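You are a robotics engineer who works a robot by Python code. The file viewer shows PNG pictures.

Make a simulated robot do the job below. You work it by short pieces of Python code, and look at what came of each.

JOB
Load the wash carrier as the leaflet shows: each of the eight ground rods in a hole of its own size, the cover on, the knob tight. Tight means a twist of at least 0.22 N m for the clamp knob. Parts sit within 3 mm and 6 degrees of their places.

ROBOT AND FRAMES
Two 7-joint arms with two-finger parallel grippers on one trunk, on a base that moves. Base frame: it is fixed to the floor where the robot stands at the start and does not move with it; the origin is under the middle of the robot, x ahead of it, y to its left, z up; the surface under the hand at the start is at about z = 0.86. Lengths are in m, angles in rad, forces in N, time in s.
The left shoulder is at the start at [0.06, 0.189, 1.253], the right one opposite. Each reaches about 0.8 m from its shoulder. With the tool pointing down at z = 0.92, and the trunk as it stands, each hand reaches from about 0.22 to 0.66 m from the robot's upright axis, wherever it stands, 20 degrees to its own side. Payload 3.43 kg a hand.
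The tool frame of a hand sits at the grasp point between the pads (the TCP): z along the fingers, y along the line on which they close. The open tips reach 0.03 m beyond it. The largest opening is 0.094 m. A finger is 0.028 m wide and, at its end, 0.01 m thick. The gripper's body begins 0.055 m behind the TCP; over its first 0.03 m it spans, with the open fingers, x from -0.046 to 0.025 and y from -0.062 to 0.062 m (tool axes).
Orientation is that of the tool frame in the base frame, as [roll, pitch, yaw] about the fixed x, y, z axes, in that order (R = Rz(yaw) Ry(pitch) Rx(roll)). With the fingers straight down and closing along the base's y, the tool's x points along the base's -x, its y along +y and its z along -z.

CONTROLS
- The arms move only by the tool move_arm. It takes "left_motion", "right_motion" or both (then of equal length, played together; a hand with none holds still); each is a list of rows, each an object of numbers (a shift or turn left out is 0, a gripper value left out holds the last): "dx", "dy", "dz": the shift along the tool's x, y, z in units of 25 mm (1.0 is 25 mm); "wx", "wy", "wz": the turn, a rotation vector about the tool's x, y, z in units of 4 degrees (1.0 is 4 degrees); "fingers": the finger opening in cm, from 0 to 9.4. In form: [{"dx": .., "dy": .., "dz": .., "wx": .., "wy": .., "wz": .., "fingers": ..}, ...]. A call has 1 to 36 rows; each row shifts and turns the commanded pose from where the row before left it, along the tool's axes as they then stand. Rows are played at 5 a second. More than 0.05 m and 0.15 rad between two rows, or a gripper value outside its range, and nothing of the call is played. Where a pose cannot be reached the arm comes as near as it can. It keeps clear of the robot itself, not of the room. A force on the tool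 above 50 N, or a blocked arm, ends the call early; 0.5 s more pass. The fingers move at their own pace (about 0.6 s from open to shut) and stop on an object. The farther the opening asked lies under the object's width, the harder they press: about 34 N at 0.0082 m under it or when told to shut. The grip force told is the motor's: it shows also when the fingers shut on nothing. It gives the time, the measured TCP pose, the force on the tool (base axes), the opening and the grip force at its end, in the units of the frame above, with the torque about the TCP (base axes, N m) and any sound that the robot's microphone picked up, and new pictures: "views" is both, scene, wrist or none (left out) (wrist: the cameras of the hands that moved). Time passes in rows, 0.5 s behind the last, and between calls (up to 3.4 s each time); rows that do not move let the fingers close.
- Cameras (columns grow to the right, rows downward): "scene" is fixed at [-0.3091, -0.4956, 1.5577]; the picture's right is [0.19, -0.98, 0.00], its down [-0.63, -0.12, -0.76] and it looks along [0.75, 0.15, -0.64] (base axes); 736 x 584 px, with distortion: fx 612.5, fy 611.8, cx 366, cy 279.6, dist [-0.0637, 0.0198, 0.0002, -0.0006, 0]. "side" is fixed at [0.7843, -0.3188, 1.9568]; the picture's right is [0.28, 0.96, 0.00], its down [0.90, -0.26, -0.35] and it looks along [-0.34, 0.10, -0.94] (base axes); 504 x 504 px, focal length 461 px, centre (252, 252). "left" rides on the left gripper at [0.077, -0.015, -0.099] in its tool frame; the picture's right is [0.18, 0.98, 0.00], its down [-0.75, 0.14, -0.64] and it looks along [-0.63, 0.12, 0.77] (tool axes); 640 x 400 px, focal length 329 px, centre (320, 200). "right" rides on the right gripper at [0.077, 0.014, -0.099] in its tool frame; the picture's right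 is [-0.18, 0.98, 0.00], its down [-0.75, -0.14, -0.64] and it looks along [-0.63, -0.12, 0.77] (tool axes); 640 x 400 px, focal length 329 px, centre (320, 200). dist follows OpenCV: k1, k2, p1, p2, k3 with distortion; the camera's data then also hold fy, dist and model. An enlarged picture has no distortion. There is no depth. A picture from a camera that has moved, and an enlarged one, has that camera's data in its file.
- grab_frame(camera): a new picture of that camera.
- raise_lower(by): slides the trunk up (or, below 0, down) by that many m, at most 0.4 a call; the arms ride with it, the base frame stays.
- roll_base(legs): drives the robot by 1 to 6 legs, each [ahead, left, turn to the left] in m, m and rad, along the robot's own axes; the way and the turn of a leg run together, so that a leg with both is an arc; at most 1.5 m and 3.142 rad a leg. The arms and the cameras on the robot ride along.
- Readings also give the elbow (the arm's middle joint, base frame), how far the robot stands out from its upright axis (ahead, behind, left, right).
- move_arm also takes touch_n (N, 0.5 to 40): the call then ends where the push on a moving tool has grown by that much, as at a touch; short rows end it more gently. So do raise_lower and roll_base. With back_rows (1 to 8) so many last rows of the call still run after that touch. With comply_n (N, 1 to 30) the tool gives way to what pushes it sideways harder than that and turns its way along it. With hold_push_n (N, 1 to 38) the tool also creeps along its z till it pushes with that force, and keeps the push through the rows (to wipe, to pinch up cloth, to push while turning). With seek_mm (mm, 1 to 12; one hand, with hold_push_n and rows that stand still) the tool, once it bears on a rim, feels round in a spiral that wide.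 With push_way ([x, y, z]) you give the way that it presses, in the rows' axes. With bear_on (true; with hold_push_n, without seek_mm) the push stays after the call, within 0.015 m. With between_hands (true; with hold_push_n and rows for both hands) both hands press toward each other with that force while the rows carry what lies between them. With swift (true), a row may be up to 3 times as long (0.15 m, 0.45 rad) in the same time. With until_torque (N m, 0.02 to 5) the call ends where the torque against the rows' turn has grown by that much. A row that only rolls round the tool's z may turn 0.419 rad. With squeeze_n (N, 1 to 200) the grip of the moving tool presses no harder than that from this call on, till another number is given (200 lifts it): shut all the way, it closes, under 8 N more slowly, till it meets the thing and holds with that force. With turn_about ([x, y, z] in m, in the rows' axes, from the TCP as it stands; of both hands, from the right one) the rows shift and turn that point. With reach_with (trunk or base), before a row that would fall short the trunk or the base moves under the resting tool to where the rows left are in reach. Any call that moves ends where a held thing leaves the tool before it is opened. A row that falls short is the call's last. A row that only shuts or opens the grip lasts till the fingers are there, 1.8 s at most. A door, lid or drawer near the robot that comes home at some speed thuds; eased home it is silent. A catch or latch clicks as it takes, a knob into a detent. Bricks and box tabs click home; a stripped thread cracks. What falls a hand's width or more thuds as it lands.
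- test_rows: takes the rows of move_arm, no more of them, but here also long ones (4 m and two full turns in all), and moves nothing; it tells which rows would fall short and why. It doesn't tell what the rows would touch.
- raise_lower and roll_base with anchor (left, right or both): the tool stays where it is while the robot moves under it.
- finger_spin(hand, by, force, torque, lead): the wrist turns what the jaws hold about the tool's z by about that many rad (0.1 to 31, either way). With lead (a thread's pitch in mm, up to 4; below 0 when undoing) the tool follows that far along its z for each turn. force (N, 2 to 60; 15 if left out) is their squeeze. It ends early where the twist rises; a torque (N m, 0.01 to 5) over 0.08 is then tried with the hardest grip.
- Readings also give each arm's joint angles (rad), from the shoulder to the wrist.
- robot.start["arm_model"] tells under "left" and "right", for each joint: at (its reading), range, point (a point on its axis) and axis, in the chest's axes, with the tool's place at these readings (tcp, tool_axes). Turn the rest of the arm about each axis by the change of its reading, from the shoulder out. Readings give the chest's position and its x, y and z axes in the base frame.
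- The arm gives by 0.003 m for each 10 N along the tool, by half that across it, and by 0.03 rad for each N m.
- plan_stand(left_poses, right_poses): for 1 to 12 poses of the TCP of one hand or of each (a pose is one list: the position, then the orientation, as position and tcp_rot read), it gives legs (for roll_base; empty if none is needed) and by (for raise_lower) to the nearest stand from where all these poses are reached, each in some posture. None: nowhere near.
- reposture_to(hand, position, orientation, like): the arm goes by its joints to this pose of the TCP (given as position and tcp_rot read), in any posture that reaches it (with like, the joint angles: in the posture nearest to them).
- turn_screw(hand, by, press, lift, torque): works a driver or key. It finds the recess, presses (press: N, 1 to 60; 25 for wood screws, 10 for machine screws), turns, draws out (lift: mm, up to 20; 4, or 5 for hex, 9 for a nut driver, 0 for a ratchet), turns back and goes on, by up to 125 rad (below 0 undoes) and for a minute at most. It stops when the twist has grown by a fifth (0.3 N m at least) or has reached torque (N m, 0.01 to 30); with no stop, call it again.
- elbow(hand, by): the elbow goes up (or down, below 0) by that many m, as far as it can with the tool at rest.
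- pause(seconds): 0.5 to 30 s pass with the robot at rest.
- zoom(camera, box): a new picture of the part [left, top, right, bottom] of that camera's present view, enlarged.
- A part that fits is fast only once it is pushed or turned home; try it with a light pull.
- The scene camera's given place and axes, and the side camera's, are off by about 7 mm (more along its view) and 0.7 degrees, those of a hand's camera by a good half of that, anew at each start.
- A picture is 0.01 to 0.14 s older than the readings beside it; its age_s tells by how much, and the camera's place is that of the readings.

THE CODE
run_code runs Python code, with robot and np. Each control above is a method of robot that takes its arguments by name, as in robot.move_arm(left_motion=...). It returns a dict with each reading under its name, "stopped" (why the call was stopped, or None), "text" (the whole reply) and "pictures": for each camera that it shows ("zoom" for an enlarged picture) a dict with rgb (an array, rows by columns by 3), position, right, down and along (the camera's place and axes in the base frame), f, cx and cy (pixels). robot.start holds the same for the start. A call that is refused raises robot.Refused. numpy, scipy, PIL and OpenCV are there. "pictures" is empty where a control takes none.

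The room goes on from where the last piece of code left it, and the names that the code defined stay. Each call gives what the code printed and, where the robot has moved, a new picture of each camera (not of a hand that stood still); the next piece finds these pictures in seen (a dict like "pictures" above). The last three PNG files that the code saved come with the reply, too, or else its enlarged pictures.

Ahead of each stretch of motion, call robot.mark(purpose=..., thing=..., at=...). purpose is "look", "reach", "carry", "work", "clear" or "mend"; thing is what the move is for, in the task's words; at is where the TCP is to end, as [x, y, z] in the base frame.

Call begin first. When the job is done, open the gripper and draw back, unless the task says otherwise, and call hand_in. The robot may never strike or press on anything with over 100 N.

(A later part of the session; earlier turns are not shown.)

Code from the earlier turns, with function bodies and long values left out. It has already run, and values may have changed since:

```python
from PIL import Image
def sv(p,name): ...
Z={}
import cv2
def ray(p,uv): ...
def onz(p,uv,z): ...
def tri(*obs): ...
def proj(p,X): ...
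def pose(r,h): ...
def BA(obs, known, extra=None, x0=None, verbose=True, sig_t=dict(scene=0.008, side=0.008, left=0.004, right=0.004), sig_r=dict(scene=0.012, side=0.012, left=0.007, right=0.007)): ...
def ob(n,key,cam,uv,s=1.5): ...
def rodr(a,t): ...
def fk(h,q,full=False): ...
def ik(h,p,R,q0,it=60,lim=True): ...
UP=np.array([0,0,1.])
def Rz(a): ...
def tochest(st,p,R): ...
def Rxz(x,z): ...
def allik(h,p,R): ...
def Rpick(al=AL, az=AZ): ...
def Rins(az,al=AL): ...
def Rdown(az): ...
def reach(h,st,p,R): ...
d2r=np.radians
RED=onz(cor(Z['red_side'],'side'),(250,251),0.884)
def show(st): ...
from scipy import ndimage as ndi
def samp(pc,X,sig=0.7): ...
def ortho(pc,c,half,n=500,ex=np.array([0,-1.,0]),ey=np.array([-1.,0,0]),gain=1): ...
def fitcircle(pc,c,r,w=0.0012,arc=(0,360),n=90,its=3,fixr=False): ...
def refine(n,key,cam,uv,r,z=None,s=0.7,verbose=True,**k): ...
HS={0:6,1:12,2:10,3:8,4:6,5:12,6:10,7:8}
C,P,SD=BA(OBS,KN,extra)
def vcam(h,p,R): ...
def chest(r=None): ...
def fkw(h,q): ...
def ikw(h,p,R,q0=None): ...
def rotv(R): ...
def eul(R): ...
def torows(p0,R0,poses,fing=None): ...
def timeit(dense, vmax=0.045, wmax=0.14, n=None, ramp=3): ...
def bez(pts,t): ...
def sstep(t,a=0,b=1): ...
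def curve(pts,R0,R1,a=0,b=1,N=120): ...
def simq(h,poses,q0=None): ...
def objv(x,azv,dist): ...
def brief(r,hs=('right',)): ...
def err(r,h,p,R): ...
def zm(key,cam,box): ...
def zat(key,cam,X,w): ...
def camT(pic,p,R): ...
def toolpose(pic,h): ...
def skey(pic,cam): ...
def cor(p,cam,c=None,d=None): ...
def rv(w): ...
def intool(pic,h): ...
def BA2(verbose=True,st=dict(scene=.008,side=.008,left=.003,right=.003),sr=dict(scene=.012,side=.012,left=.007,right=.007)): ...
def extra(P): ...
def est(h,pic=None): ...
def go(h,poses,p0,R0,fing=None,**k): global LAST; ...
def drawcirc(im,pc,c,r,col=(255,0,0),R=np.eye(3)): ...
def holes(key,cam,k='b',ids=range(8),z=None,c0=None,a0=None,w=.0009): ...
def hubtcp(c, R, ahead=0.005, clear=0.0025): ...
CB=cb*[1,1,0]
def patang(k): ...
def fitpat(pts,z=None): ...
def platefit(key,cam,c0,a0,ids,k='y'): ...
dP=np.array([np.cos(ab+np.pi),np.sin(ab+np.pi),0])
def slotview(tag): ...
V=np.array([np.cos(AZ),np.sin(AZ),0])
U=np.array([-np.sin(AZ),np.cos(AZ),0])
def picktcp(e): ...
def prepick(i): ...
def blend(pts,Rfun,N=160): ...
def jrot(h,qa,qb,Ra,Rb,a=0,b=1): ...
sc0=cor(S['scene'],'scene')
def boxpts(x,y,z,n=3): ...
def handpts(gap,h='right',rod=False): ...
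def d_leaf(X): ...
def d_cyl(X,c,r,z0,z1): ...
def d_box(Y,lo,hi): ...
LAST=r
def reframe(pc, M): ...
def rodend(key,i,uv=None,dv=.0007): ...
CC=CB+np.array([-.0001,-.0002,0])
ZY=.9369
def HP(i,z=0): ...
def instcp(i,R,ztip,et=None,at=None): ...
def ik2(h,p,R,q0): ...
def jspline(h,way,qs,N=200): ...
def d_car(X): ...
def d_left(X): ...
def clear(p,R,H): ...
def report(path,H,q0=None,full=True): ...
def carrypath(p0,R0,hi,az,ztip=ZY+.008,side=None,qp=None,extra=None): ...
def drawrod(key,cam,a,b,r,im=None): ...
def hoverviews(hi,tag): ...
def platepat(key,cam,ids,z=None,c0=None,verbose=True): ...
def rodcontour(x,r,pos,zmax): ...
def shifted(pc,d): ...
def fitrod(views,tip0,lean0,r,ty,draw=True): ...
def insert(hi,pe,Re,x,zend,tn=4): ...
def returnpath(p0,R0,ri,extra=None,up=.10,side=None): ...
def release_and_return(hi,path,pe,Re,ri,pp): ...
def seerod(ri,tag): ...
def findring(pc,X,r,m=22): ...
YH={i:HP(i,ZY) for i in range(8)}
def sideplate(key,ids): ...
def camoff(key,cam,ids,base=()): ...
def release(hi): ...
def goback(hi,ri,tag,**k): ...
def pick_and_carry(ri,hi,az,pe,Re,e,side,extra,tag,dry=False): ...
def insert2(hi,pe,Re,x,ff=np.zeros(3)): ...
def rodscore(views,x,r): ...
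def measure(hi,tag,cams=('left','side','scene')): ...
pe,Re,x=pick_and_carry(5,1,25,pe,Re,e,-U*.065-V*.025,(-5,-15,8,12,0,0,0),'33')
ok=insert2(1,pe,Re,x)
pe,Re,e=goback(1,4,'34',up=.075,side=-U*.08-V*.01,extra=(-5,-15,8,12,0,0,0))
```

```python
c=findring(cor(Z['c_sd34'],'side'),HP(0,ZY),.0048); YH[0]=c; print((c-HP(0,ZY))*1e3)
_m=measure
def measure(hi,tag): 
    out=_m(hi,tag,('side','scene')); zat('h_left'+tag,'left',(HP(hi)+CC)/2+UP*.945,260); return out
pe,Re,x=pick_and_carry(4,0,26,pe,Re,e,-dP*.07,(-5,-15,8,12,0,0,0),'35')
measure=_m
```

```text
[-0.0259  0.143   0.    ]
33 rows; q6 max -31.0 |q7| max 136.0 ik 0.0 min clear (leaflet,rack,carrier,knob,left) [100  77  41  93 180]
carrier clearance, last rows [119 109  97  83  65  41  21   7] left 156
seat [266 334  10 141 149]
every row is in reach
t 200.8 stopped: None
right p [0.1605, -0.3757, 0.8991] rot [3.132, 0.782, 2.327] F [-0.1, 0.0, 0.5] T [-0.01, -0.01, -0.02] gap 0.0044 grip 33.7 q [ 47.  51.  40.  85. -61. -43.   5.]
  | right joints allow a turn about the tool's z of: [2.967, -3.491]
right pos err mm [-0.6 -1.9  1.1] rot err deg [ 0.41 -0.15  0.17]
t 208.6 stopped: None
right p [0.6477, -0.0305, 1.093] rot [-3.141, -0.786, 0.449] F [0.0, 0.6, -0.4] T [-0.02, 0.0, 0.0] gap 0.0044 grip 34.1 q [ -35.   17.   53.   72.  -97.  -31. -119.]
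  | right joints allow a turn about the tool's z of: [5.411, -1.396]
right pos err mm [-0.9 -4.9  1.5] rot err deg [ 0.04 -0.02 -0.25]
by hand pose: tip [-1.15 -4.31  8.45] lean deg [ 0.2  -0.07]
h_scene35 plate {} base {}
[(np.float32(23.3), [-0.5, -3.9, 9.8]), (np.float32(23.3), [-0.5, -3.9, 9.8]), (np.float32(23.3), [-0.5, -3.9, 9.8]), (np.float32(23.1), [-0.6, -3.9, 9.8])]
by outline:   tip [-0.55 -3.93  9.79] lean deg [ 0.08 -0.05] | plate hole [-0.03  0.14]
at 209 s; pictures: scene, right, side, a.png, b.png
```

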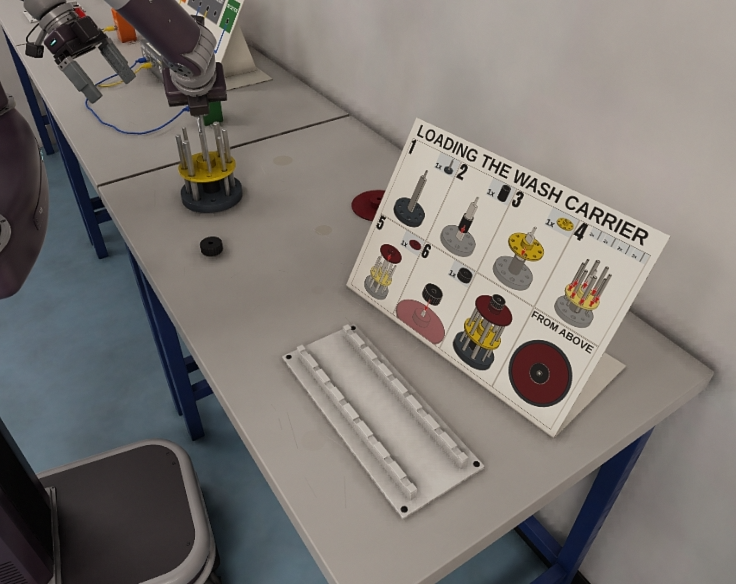

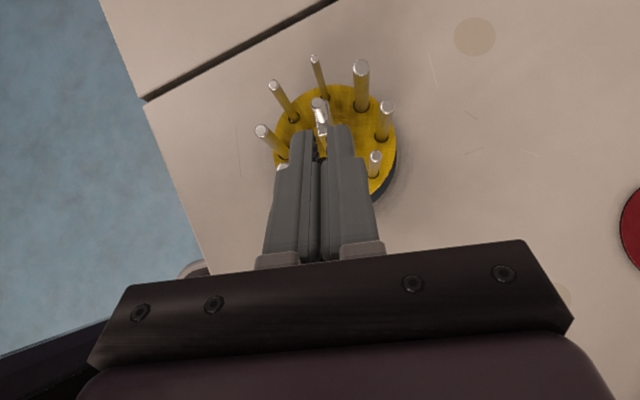

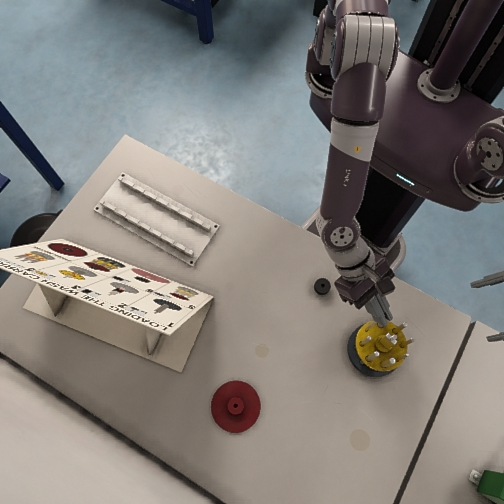

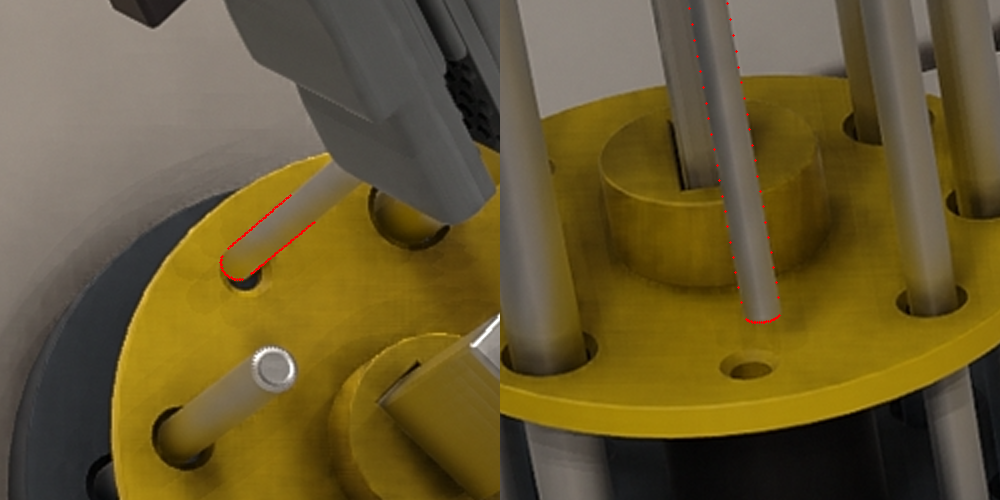

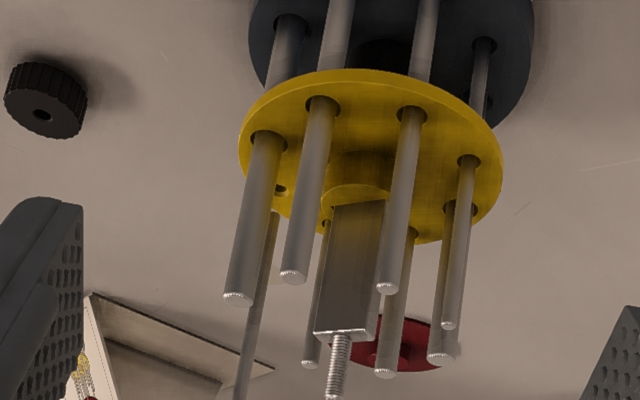

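```python
ok=insert2(0,pe,Re,x,np.array([0,.0004,0])); print(ok); assert ok
release(0)
zat('i_L36','left',CC+UP*.945,330); sv(Z['i_L36'],'a.png')
zat('red_sd','side',RED,84); sv(Z['red_sd'],'b.png')
zat('red_sc','scene',RED,123); sv(Z['red_sc'],'c.png')
print(LAST['text'])
```

```text
t 211.4 stopped: None
right p [0.6482, -0.025, 1.0326] rot [-3.139, -0.783, 0.45] F [0.5, 0.3, 0.1] T [0.01, 0.0, -0.02] gap 0.0044 grip 33.5 q [ -36.   23.   60.   64.  -89.  -31. -128.]
  | right joints allow a turn about the tool's z of: [5.585, -1.222]
tip rel base hole [-0.6  1.6  5.2] lean [ 0.27 -0.05]
trim [ 0.2 -1.2  0. ]
t 212.7 stopped: None
right p [0.6502, -0.0263, 1.0158] rot [-3.137, -0.783, 0.449] F [-1.5, 1.0, 3.7] T [0.03, 0.13, 0.04] gap 0.0044 grip 33.9 q [ -36.   26.   61.   61.  -87.  -31. -130.]
  | right joints allow a turn about the tool's z of: [5.585, -1.222]
tip rel base hole [  1.4   0.5 -11.6] lean [ 0.31 -0.12]
True
t 213.8 stopped: None
right p [0.6502, -0.0268, 1.0158] rot [-3.135, -0.782, 0.448] F [-0.1, 0.2, -0.2] T [-0.02, -0.03, -0.02] gap 0.0118 grip 0.1 q [ -36.   26.   61.   61.  -87.  -31. -130.]
  | right joints allow a turn about the tool's z of: [5.585, -1.222]
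time_s: 213.8
left_position: [0.7085, 0.1824, 1.1029]
left_tcp_rot: [-3.095, 0.634, 1.463]
left_contact_force: [0.9, -0.1, -0.7]
left_mean force: [-0.05, -0.24, -0.02]
left_wrist_torque: [0.01, -0.01, 0.02]
left_finger_gap: 0.0941
left_grip_force: 0.1
left_joint angles: [1.134, 0.059, 0.679, 2.011, 0.855, 0.84, -2.573]
left_elbow: [0.5945, 0.2815, 1.5031]
right_position: [0.6502, -0.0268, 1.0158]
right_tcp_rot: [-3.135, -0.782, 0.448]
right_contact_force: [-0.1, 0.2, -0.2]
right_mean force: [-0.22, 0.02, 0.15]
right_wrist_torque: [-0.02, -0.03, -0.02]
right_finger_gap: 0.0118
right_grip_force: 0.1
right_joint angles: [-0.627, 0.447, 1.061, 1.065, -1.518, -0.541, -2.271]
right_elbow: [0.3564, -0.0304, 1.3732]
right joints allow a turn about the tool's z of: [5.585, -1.222]
trunk travel left (down, up): [-0.824, 0.166]
robot x, y, heading: [0.2652, 0.2032, -0.988]
stands out: [0.452, 0.243, 0.5, 0.279]
chest position: [0.2669, 0.2066, 1.2515]
chest axes: [[0.5525, -0.8335, -0.0009], [0.8335, 0.5525, -0.0014], [0.0017, 0.0, 1.0]]
at 214 s; pictures: scene, right, side, a.png, b.png, c.png
```

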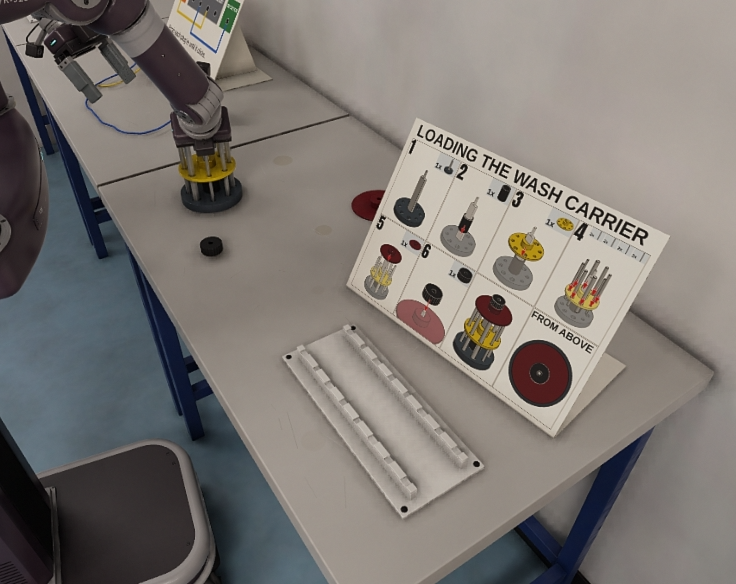

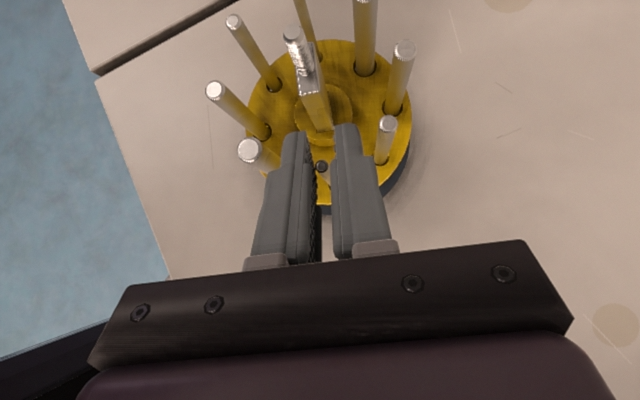

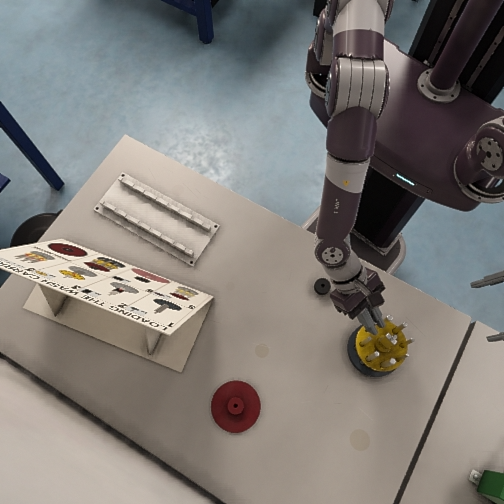

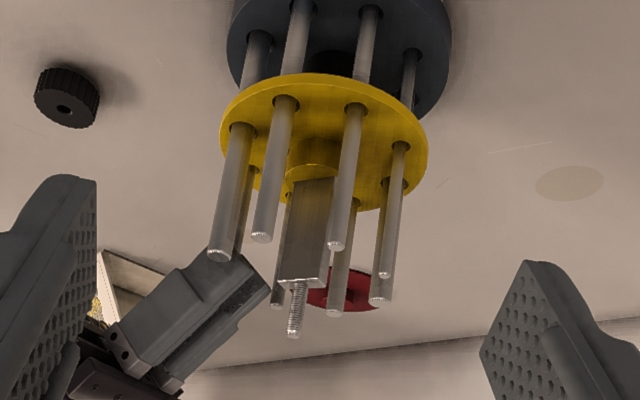

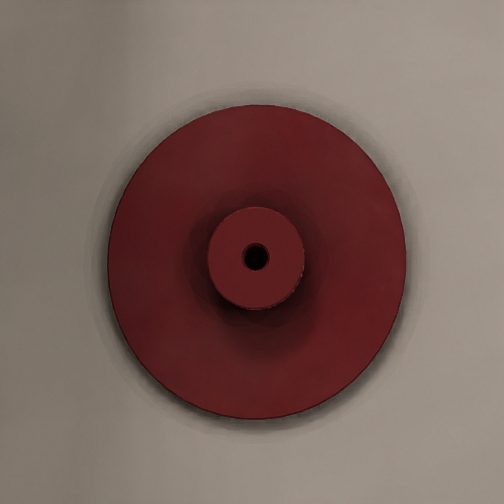

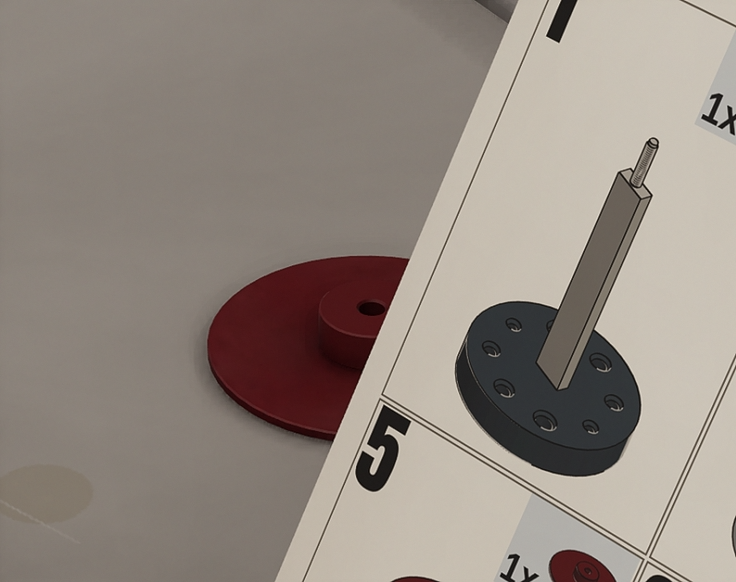

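```python
ps,pc=cor(Z['red_sd'],'side'),cor(Z['red_sc'],'scene')
X,_=tri((ps,(256,257)),(pc,(371,307))); print(X,_)
for z in (X[2]-.001,X[2],X[2]+.001):
    a=fitcircle(ps,onz(ps,(256,257),z),.018,w=.001); b=fitcircle(pc,onz(pc,(371,307),z),.018,w=.001,arc=(60,200)); print(round(z,4),a,b)
for z in (.863,.864,.865,.866,.867):
    a=fitcircle(ps,onz(ps,(257,261),z),.055,w=.002); b=fitcircle(pc,a[0],a[1],w=.0012,arc=(20,100),fixr=True); print(z,a,b)
im=(255*(Z['red_sc']['rgb']/255)**.6).astype(np.uint8).copy()
for z,rr in ((X[2],.018),(.865,.018),(.865,a[1]),(.861,a[1])): drawcirc(im,pc,X*[1,1,0]+UP*z,rr,(0,255,0))
Image.fromarray(im[220:470,180:430]).resize((750,750),Image.LANCZOS).save('a.png')
pl_=cor(Z['sl_L4'],'left'); zz=np.linspace(1.017,1.035,361); v=pl_['position']-CB; v[2]=0; v/=np.linalg.norm(v)
I=samp(pl_,CB+v*.004+zz[:,None]*UP,.5).mean(-1); I=I-ndi.gaussian_filter1d(I,30); ff_=np.linspace(.5,2,300)
print('pitch',ff_[np.argmax([abs((I*np.exp(2j*np.pi*zz*1e3/p)).sum()) for p in ff_])])
zat('knob_sc','scene',P['knob'],123); Image.fromarray((255*(Z['knob_sc']['rgb']/255)**.5).astype(np.uint8)[150:450,220:520]).resize((750,750),Image.LANCZOS).save('b.png'); print(P['knob'])
```

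```text
[ 0.7316 -0.3424  0.8786] [0.0001 0.0001]
0.8776 (array([ 0.7316, -0.3426,  0.8776]), np.float64(0.0180085214025018), np.float64(0.09256487120127936)) (array([ 0.7326, -0.3429,  0.8776]), np.float64(0.018351394722764584), np.float64(0.049421762417042894))
0.8786 (array([ 0.7316, -0.3426,  0.8786]), np.float64(0.01799171693528962), np.float64(0.09699904679515148)) (array([ 0.7311, -0.3431,  0.8786]), np.float64(0.018324005732952474), np.float64(0.04886805819039931))
0.8796 (array([ 0.7317, -0.3426,  0.8796]), np.float64(0.017974842367247317), np.float64(0.09583118491290031)) (array([ 0.7295, -0.3433,  0.8796]), np.float64(0.01829566938504491), np.float64(0.0501597539559136))
0.863 (array([ 0.7315, -0.3428,  0.863 ]), np.float64(0.05595322142726366), np.float64(0.040660064886296976)) (array([ 0.7337, -0.3425,  0.863 ]), np.float64(0.05595322142726366), np.float64(0.06753899186342906))
0.864 (array([ 0.7316, -0.3428,  0.864 ]), np.float64(0.055901950919839814), np.float64(0.04059249248413763)) (array([ 0.7322, -0.3428,  0.864 ]), np.float64(0.055901950919839814), np.float64(0.07143433092683227))
0.865 (array([ 0.7316, -0.3427,  0.865 ]), np.float64(0.055850662754934374), np.float64(0.040533715473662385)) (array([ 0.7307, -0.343 ,  0.865 ]), np.float64(0.055850662754934374), np.float64(0.0736007893559616))
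0.866 (array([ 0.7317, -0.3427,  0.866 ]), np.float64(0.05579937616587565), np.float64(0.04046002793913796)) (array([ 0.7292, -0.3433,  0.866 ]), np.float64(0.05579937616587565), np.float64(0.07894583592812573))
0.867 (array([ 0.7317, -0.3427,  0.867 ]), np.float64(0.055748080232129495), np.float64(0.04040478266973371)) (array([ 0.7326, -0.343 ,  0.867 ]), np.float64(0.055748080232129495), np.float64(0.13503554880896662))
pitch 1.2474916387959867
[ 0.5235 -0.0676  0.8828]
at 214 s; pictures: a.png, b.png
```

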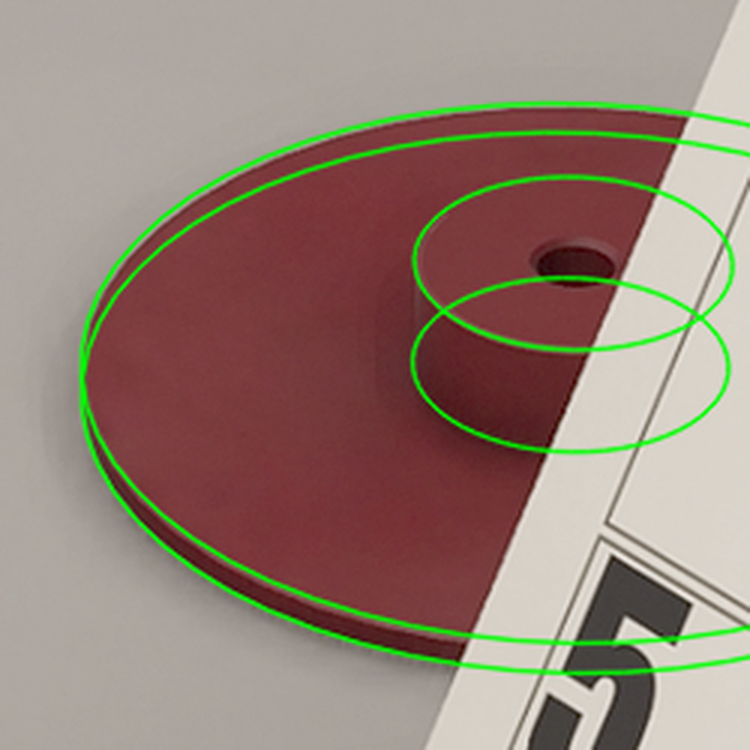

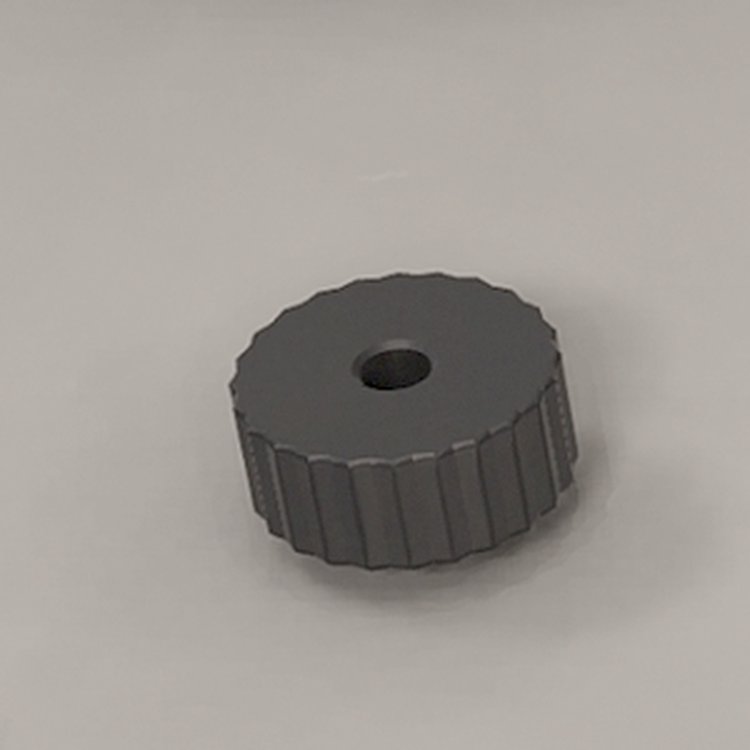

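```python
RC=np.array([.7316,-.3427,.8646]); THC=d2r(38); AZC=d2r(-84); RCv=Rpick(THC*0+np.pi/2-THC,AZC)
print('tilt',np.degrees(np.arccos(-RCv[2,2])))
def hubtcpL(c,R,ahead=.005,clear=.002):
    d=R[:,2]*[1,1,0]; d/=np.linalg.norm(d); return c-d*ahead+UP*clear-R@[.014,0,.03]
pC=hubtcpL(RC,RCv); pCh=pC+UP*.035
pl,Rl=pose(LAST,'left'); pr,Rr=pose(LAST,'right')
RPk=Rins(d2r(10),d2r(40)); pPk=np.array([.35,-.27,1.17])
n=24
pathR=timeit(curve([pr,pr-Rr[:,2]*.1,pPk+[.1,.08,.02],pPk],Rr,RPk,.2,1),n=14); pathR+=[pathR[-1]]*(n-14)
pathL=[(pl,Rl)]*5+timeit(curve([pl,pl+[.02,-.2,.06],pCh+[0,.03,.16],pCh],Rl,RCv),n=19)
qL=simq('left',pathL); qR=simq('right',pathR)
HL=handpts(.094,'left'); HR=handpts(.012)
from scipy.spatial import cKDTree
for (a,A),(b,Bm),ql,qr in zip(pathL,pathR,qL,qR):
    XL=a+HL@A.T; XR=b+HR@Bm.T
    print(np.round(a,3),np.round(ql).astype(int),np.round(qr).astype(int),'L-car',round(d_car(XL)*1e3),'L-leaf',round(d_leaf(XL)*1e3),'R-leaf',round(d_leaf(XR)*1e3),'L-R',round(cKDTree(XL).query(XR)[0].min()*1e3))
_,_,pts=fkw('right',d2r(qR[-1,:7])); o=sc0['position']; dd=CC+UP*1.03-o; dd/=np.linalg.norm(dd)
ch=np.vstack([np.linspace(a,b,8) for a,b in zip(pts[1:6],list(pts[2:6])+[pPk])]); print('sight line clearance',np.linalg.norm(np.cross(ch-o,dd),axis=1).min())
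print(robot.test_rows(left_motion=torows(pl,Rl,pathL+[(pC,RCv)]),right_motion=torows(pr,Rr,pathR+[pathR[-1]]))['text'])
```

```text
tilt 38.00000000000001
[0.708 0.182 1.103] [  65    9   30  121   51   46 -150    0] [ -35   47   13   99  -70  -34 -151    0] L-car 132 L-leaf 556 R-leaf 264 L-R 157
[0.708 0.182 1.103] [  65    9   30  121   51   46 -150    0] [ -32   42   15  102  -73  -35 -151    0] L-car 132 L-leaf 556 R-leaf 262 L-R 172
[0.708 0.182 1.103] [  65    9   29  121   51   46 -150    0] [ -29   37   17  105  -78  -36 -149    0] L-car 132 L-leaf 556 R-leaf 253 L-R 195
[0.708 0.182 1.103] [  65    9   29  121   51   46 -150    0] [ -25   31   19  107  -81  -36 -147    0] L-car 132 L-leaf 556 R-leaf 246 L-R 214
[0.708 0.182 1.103] [  65    9   29  121   51   46 -150    0] [ -21   26   21  110  -87  -36 -144    0] L-car 132 L-leaf 556 R-leaf 237 L-R 239
[0.71  0.171 1.106] [  62    8   30  121   52   46 -148    0] [ -16   21   22  111  -92  -37 -140    0] L-car 126 L-leaf 546 R-leaf 231 L-R 256
[0.712 0.149 1.112] [  58    7   30  122   55   45 -146    0] [ -11   17   23  112  -98  -39 -137    0] L-car 115 L-leaf 526 R-leaf 229 L-R 266
[0.714 0.115 1.118] [  51    6   29  121   60   43 -142    0] [  -6   14   23  112 -104  -41 -133    0] L-car 103 L-leaf 495 R-leaf 232 L-R 269
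[0.717 0.08  1.122] [  44    7   29  120   64   41 -138    0] [   0   13   23  112 -110  -43 -131    0] L-car 89 L-leaf 463 R-leaf 232 L-R 277
[0.719 0.045 1.124] [  37    8   27  118   68   39 -135    0] [   5   12   22  111 -115  -46 -129    0] L-car 72 L-leaf 430 R-leaf 228 L-R 287
[0.721 0.011 1.124] [  31   11   26  116   72   36 -132    0] [  11   12   21  110 -119  -48 -128    0] L-car 59 L-leaf 397 R-leaf 229 L-R 301
[ 0.723 -0.024  1.122] [  26   14   24  114   75   34 -129    0] [  16   13   20  109 -123  -50 -127    0] L-car 62 L-leaf 364 R-leaf 231 L-R 318
[ 0.724 -0.059  1.118] [  21   18   22  111   77   32 -126    0] [  19   14   20  108 -124  -51 -128    0] L-car 79 L-leaf 331 R-leaf 235 L-R 325
[ 0.725 -0.093  1.112] [  16   23   19  107   79   29 -123    0] [  21   15   19  107 -125  -52 -128    0] L-car 88 L-leaf 298 R-leaf 236 L-R 323
[ 0.727 -0.127  1.104] [  12   28   17  104   80   27 -119    0] [  21   15   19  107 -125  -52 -128    0] L-car 73 L-leaf 266 R-leaf 236 L-R 311
[ 0.728 -0.16   1.093] [   9   34   14   99   81   25 -116    0] [  21   15   19  107 -125  -52 -128    0] L-car 65 L-leaf 234 R-leaf 236 L-R 303
[ 0.728 -0.193  1.081] [   6   40   10   95   80   23 -112    0] [  21   15   19  107 -125  -52 -128    0] L-car 71 L-leaf 205 R-leaf 236 L-R 299
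[ 0.729 -0.224  1.065] [   3   47    7   90   78   22 -107    0] [  21   15   19  107 -125  -52 -128    0] L-car 75 L-leaf 179 R-leaf 236 L-R 295
[ 0.73  -0.253  1.046] [   1   54    3   85   75   20 -101    0] [  21   15   19  107 -125  -52 -128    0] L-car 83 L-leaf 159 R-leaf 236 L-R 293
[ 0.73  -0.28   1.024] [ -1  62  -1  79  72  19 -95   0] [  21   15   19  107 -125  -52 -128    0] L-car 90 L-leaf 146 R-leaf 236 L-R 291
[ 0.73  -0.303  0.997] [ -2  71  -6  73  67  18 -88   0] [  21   15   19  107 -125  -52 -128    0] L-car 99 L-leaf 138 R-leaf 236 L-R 291
[ 0.73  -0.32   0.967] [ -4  80 -10  67  62  17 -82   0] [  21   15   19  107 -125  -52 -128    0] L-car 113 L-leaf 137 R-leaf 236 L-R 297
[ 0.73  -0.328  0.945] [ -4  85 -11  62  60  17 -78   0] [  21   15   19  107 -125  -52 -128    0] L-car 118 L-leaf 139 R-leaf 236 L-R 298
[ 0.73  -0.33   0.934] [ -4  87 -11  60  58  16 -76   0] [  21   15   19  107 -125  -52 -128    0] L-car 116 L-leaf 140 R-leaf 236 L-R 297
sight line clearance 0.060611872950517884
every row is in reach
at 214 s; pictures: scene, side
```

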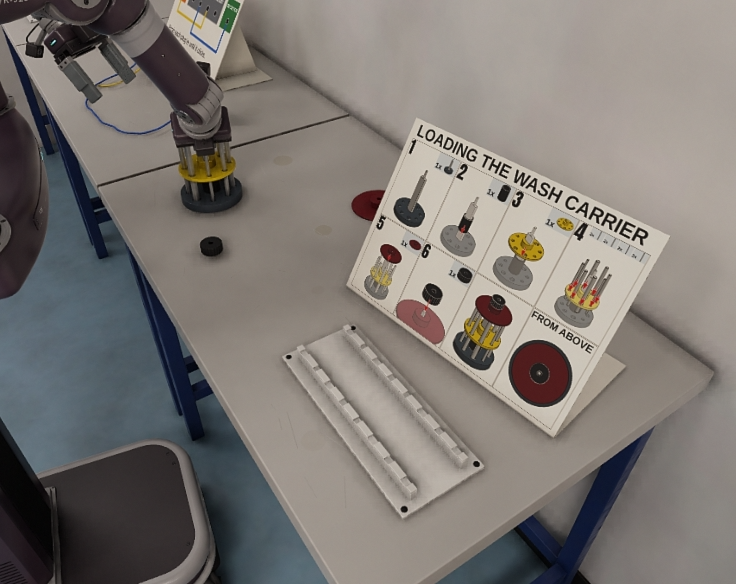

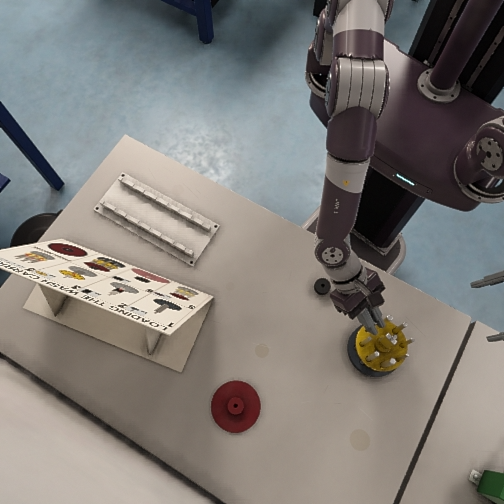

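```python
pPk=np.array([.325,-.30,1.17])
pathR=timeit(curve([pr,pr-Rr[:,2]*.1,pPk+[.1,.08,.02],pPk],Rr,RPk,.2,1),n=15); pathR+=[pathR[-1]]*(n-15)
t=robot.test_rows(left_motion=torows(pl,Rl,pathL),right_motion=torows(pr,Rr,pathR))['text']; print(t); assert 'every row' in t
robot.mark(purpose='reach',thing='red cover',at=pCh.tolist())
r=robot.move_arm(left_motion=torows(pl,Rl,pathL,[None]*8+[5.6]*(n-8)),right_motion=torows(pr,Rr,pathR)); LAST=r; brief(r,('left','right')); err(r,'left',pCh,RCv)
zm('cov_L37','left',[220,30,440,168]); sv(Z['cov_L37'],'a.png')
zat('car_sc37','scene',CC+UP*.95,150); sv(Z['car_sc37'],'b.png')
zat('cov_sd37','side',RC+UP*.03,84); sv(Z['cov_sd37'],'c.png')
```

```text
every row is in reach
t 220.1 stopped: None
left p [0.7298, -0.3326, 0.9343] rot [-3.139, 0.664, 1.673] F [-0.2, 0.4, -0.1] T [-0.03, -0.01, -0.02] gap 0.0558 grip 0.1 q [ -4.  78.   8.  48.  56.  17. -74.]
right p [0.3225, -0.2986, 1.1659] rot [-3.141, -0.703, 0.178] F [1.3, 0.7, -0.4] T [0.02, 0.03, -0.02] gap 0.0118 grip 0.1 q [  26.    4.   46.   84. -131.  -59. -123.]
  | left joints allow a turn about the tool's z of: [2.094, -4.363]
  | right joints allow a turn about the tool's z of: [5.236, -0.873]
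left pos err mm [-0.5 -2.3  0.4] rot err deg [-0.06  0.11 -0.24]
at 220 s; pictures: scene, right, left, side, a.png, b.png, c.png
```

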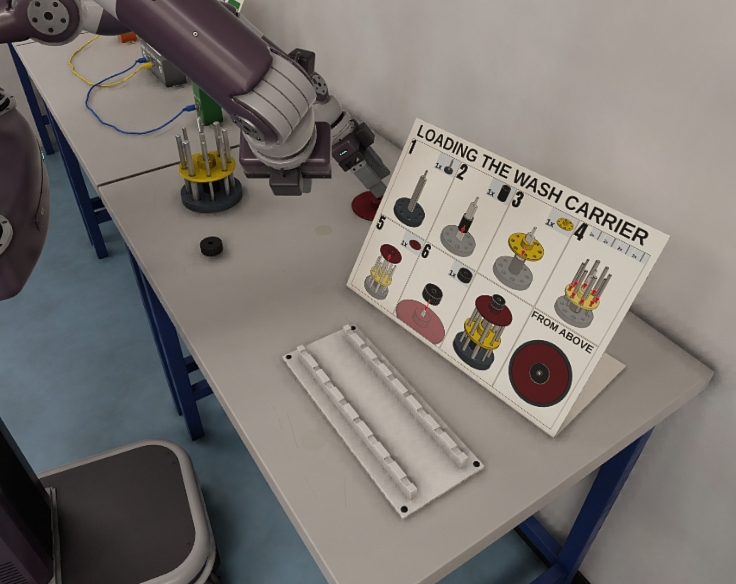

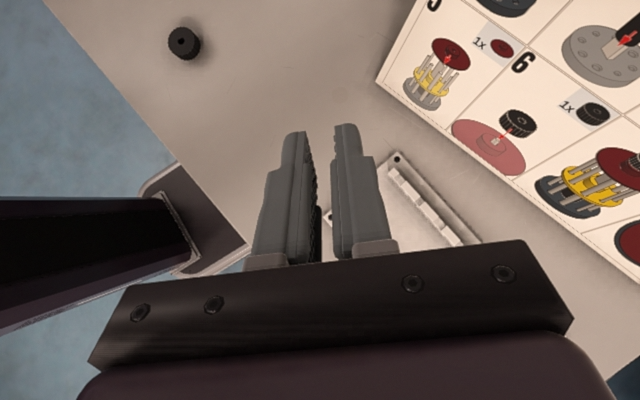

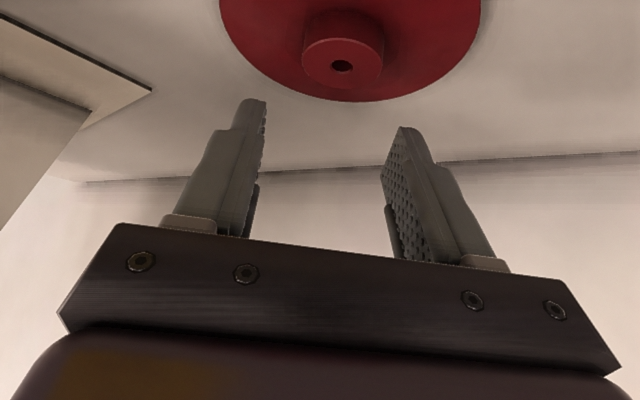

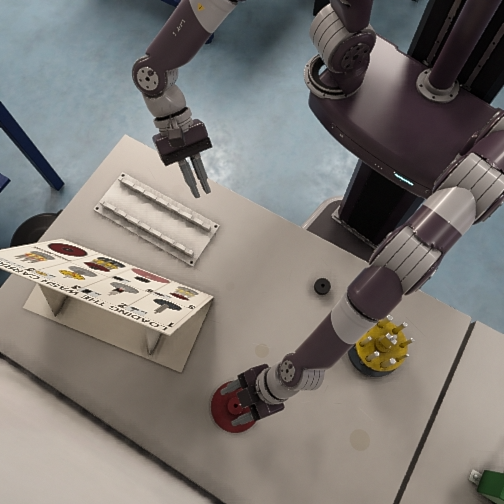

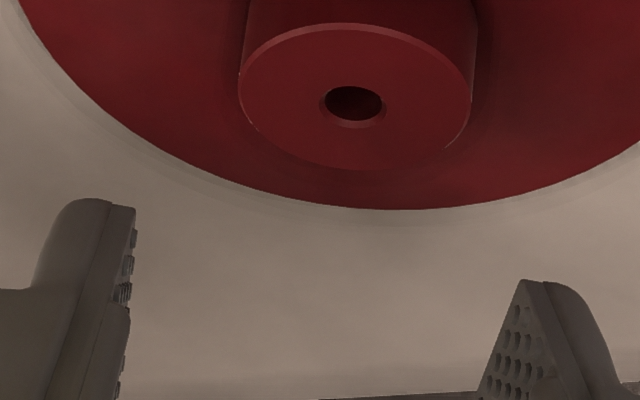

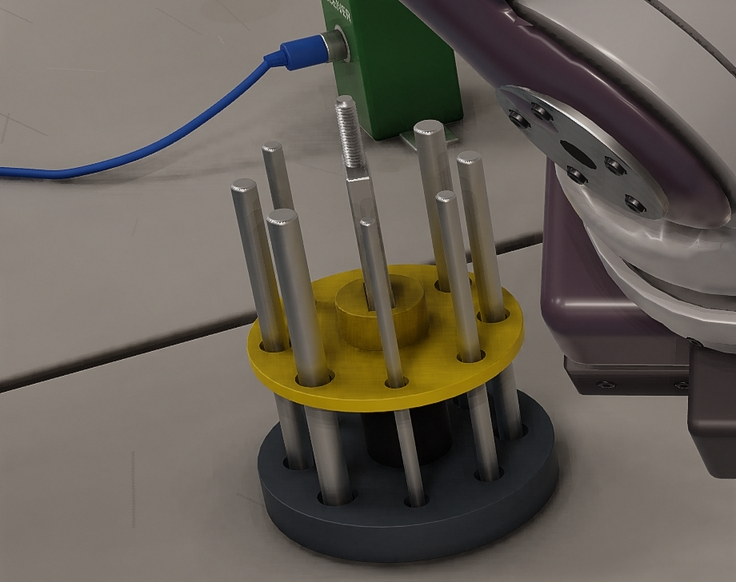

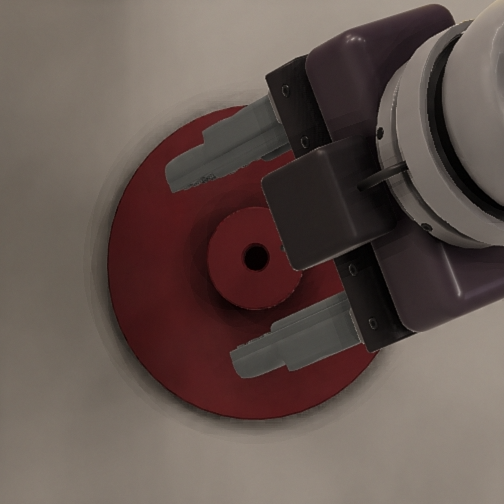

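```python
zat('car_sd37','side',CC+UP*.96,84); sv(Z['car_sd37'],'a.png')
pcs=cor(Z['car_sc37'],'scene'); psd=cor(Z['car_sd37'],'side')
tops={2:(243,184),1:(282,215),0:(365,222),7:(446,194),6:(469,156),5:(428,126),3:(272,145)}
for i,uv in tops.items():
    o,d=ray(pcs,uv); s=((HP(i)-o)[:2]@d[:2])/(d[:2]@d[:2]); X=o+s*d; print(i,HS[i],'top z',round(X[2],4),'side off mm',np.round((X-HP(i))[:2]*1e3,1))
STUD=fitcircle(psd,CC+UP*1.0386,.003,w=.0007); print('stud',STUD[0]-CC,STUD[1:],proj(pcs,STUD[0]))
pc=cor(Z['cov_L37'],'left')
for z in (.8776,.8786,.8796):
    a=fitcircle(pc,onz(pc,(354,106),z),.0052,w=.0006); b=fitcircle(pc,a[0]*[1,1,0]+UP*(z-.014),.056,w=.002,arc=(230,320),fixr=True); c=fitcircle(pc,a[0],.0172,w=.0005,arc=(20,170))
    print(z,(a[0]-RC)[:2]*1e3,a[1:],(b[0]-RC)[:2]*1e3,b[2],(c[0]-RC)[:2]*1e3,c[1:])
pe,Re=est('left'); print((pe-pCh)*1e3,np.degrees(rotv(Re@RCv.T)))
im=Z['cov_sd37']['rgb'].copy(); ps=cor(Z['cov_sd37'],'side')
for s in (1,-1):
    Q=np.array([pe+Re@[-.013,s*y,z] for y,z in ((.029,0),(.029,.03),(.038,.03),(.038,0),(.043,0))]); cv2.polylines(im,[np.round(proj(ps,Q)*16).astype(np.int32)],False,(0,255,0),1,cv2.LINE_AA,4)
Image.fromarray(im).resize((1008,1008),Image.LANCZOS).save('b.png')
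```

```text
2 10 top z 1.0081 side off mm [-0.1  0.1]
1 12 top z 1.0085 side off mm [ 0. -0.]
0 6 top z 1.0078 side off mm [-0.4  0.7]
7 8 top z 1.0089 side off mm [ 0.2 -0.4]
6 10 top z 1.0086 side off mm [-0.1  0.1]
5 12 top z 1.0087 side off mm [-0.1  0.3]
3 8 top z 1.0083 side off mm [ 0. -0.]
stud [0.0003 0.0005 1.0386] (np.float64(0.002980259036467789), np.float64(0.03296816810216999)) [343.5781  98.0251]
0.8776 [ 0.3109 -1.3152] (np.float64(0.0052928393913856744), np.float64(0.028484762476599593)) [ 0.2291 -0.8349] 0.058095902223108585 [ 0.3465 -1.3252] (np.float64(0.017514166217920304), np.float64(0.013646840654010783))
0.8786 [-0.0368  0.1031] (np.float64(0.005234306221315437), np.float64(0.02804620036454178)) [-0.1063  0.9755] 0.0829314952928435 [0.0039 0.0837] (np.float64(0.017329535873390357), np.float64(0.014230952974470367))
0.8796 [-0.384   1.5204] (np.float64(0.005175781102337188), np.float64(0.02768335770803462)) [-0.3941  2.7621] 0.11680468681196249 [-0.0786  1.097 ] (np.float64(0.017577411740746136), np.float64(0.04201115100050437))
[-0.2267 -1.8304  0.5311] [-0.2158  0.0625 -0.2937]
at 220 s; pictures: a.png, b.png
```

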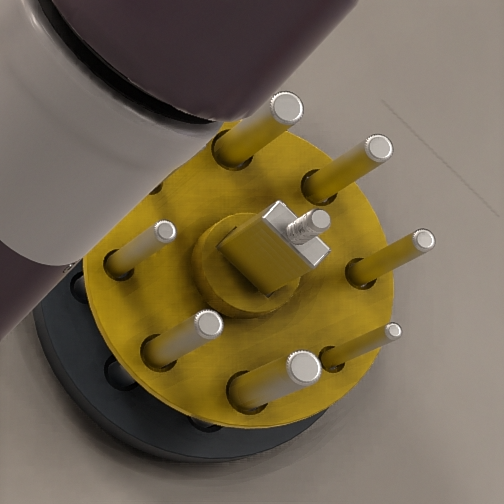

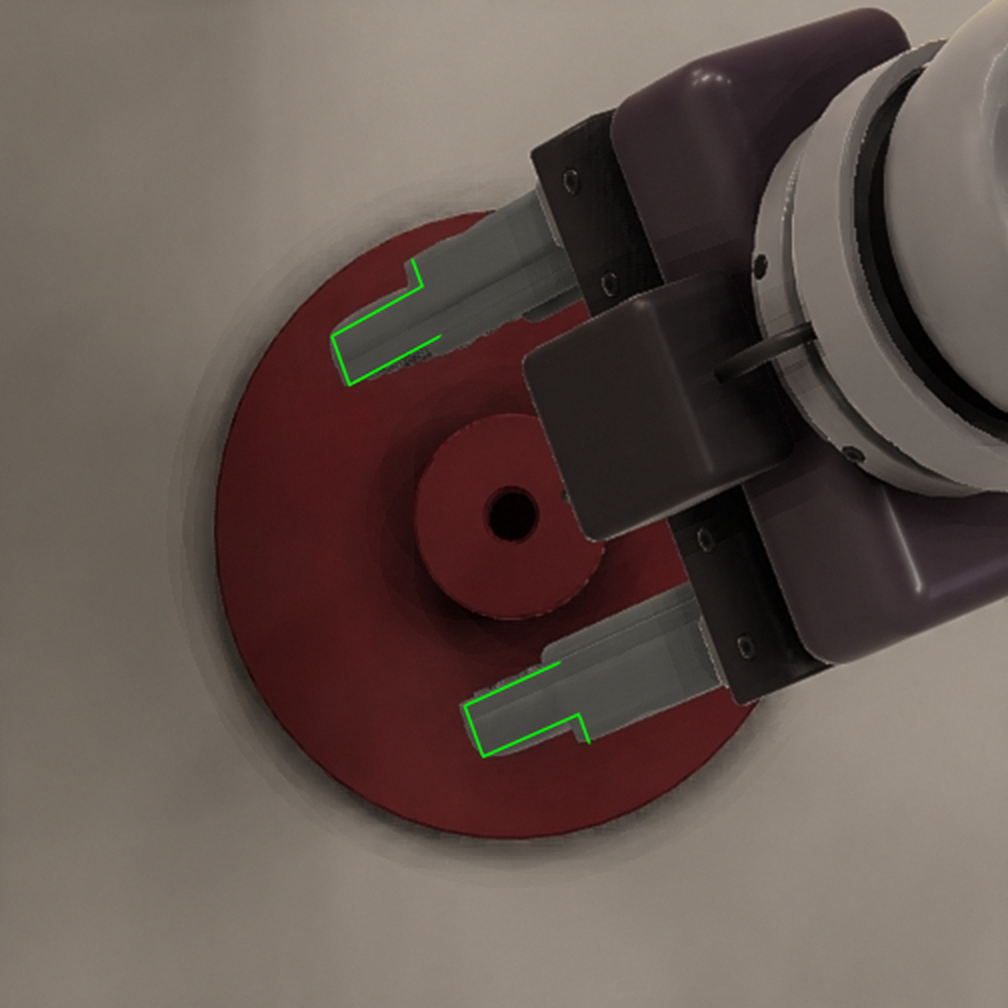

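```python
STUD=STUD[0]; RC2=RC+[.0001,-.0005,-.0004]
pC=hubtcpL(RC2,RCv,ahead=.004,clear=.0018); tlc=RCv.T@(RC2-pC)
app=timeit(curve([pe,pC+UP*.02,pC],Re,RCv),vmax=.013,ramp=2)
pH=STUD+UP*(.007+.004)-RCv@tlc
path=timeit(curve([pC,pC+UP*.15,pH+(pC-pH)*[.7,.7,0]+UP*.06,pH+(pC-pH)*[.1,.1,0]+UP*.035,pH],RCv,RCv),vmax=.038)
print([np.round([np.hypot(*(p+R@tlc-CC)[:2]),(p+R@tlc)[2]-.004],3).tolist() for p,R in path]); print(np.round(simq('left',path))[[0,-1]])
t=robot.test_rows(left_motion=torows(pe,Re,app+path+[(pH-UP*.034,RCv)]))['text']; print(t); assert 'every row' in t
robot.mark(purpose='reach',thing='red cover',at=pC.tolist())
r=go('left',app+[app[-1]],pe,Re,[5.0]*len(app)+[0]); err(r,'left',pC,RCv); assert .032<r['left_finger_gap']<.037
zm('cov_L38','left',[190,40,470,215]); sv(Z['cov_L38'],'a.png')
robot.mark(purpose='carry',thing='red cover',at=pH.tolist())
r=go('left',path,pC,RCv); err(r,'left',pH,RCv)
zm('cov_L39','left',[190,40,470,215]); zat('cov_sd39','side',STUD+UP*.01,84); zat('cov_sc39','scene',STUD,123)
Image.fromarray(np.vstack([Z['cov_L38']['rgb'],Z['cov_L39']['rgb']])).save('a.png'); sv(Z['cov_sd39'],'b.png'); sv(Z['cov_sc39'],'c.png')
```

```text
[[0.344, 0.872], [0.342, 0.896], [0.334, 0.932], [0.32, 0.965], [0.3, 0.995], [0.274, 1.02], [0.244, 1.04], [0.21, 1.055], [0.176, 1.065], [0.14, 1.07], [0.103, 1.072], [0.067, 1.069], [0.032, 1.062], [0.009, 1.053], [0.001, 1.046]]
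[[  -4.   91.  -11.   56.   60.   16.  -78.    0.]
 [  29.   12.   31.  124.  107.   32. -159.    0.]]
every row is in reach
t 222.1 stopped: None
left p [0.7313, -0.3309, 0.8987] rot [3.135, 0.657, 1.676] F [-0.4, 0.7, -1.0] T [0.02, 0.0, 0.0] gap 0.0352 grip 34.4 q [ -4.  85.   6.  44.  55.  17. -73.]
  | left joints allow a turn about the tool's z of: [2.094, -4.363]
left pos err mm [0.8 0.9 0.4] rot err deg [ 0.39 -0.26  0.26]
t 225.6 stopped: None
left p [0.6984, 0.0107, 1.0836] rot [3.138, 0.658, 1.676] F [-0.4, 0.4, 0.1] T [0.02, -0.01, 0.01] gap 0.0352 grip 34.1 q [  28.   -8.   62.  104.   93.   30. -142.]
  | left joints allow a turn about the tool's z of: [0.698, -5.934]
left pos err mm [-0.7 -1.  -0.1] rot err deg [ 0.31 -0.13  0.15]
at 226 s; pictures: scene, left, side, a.png, b.png, c.png
```

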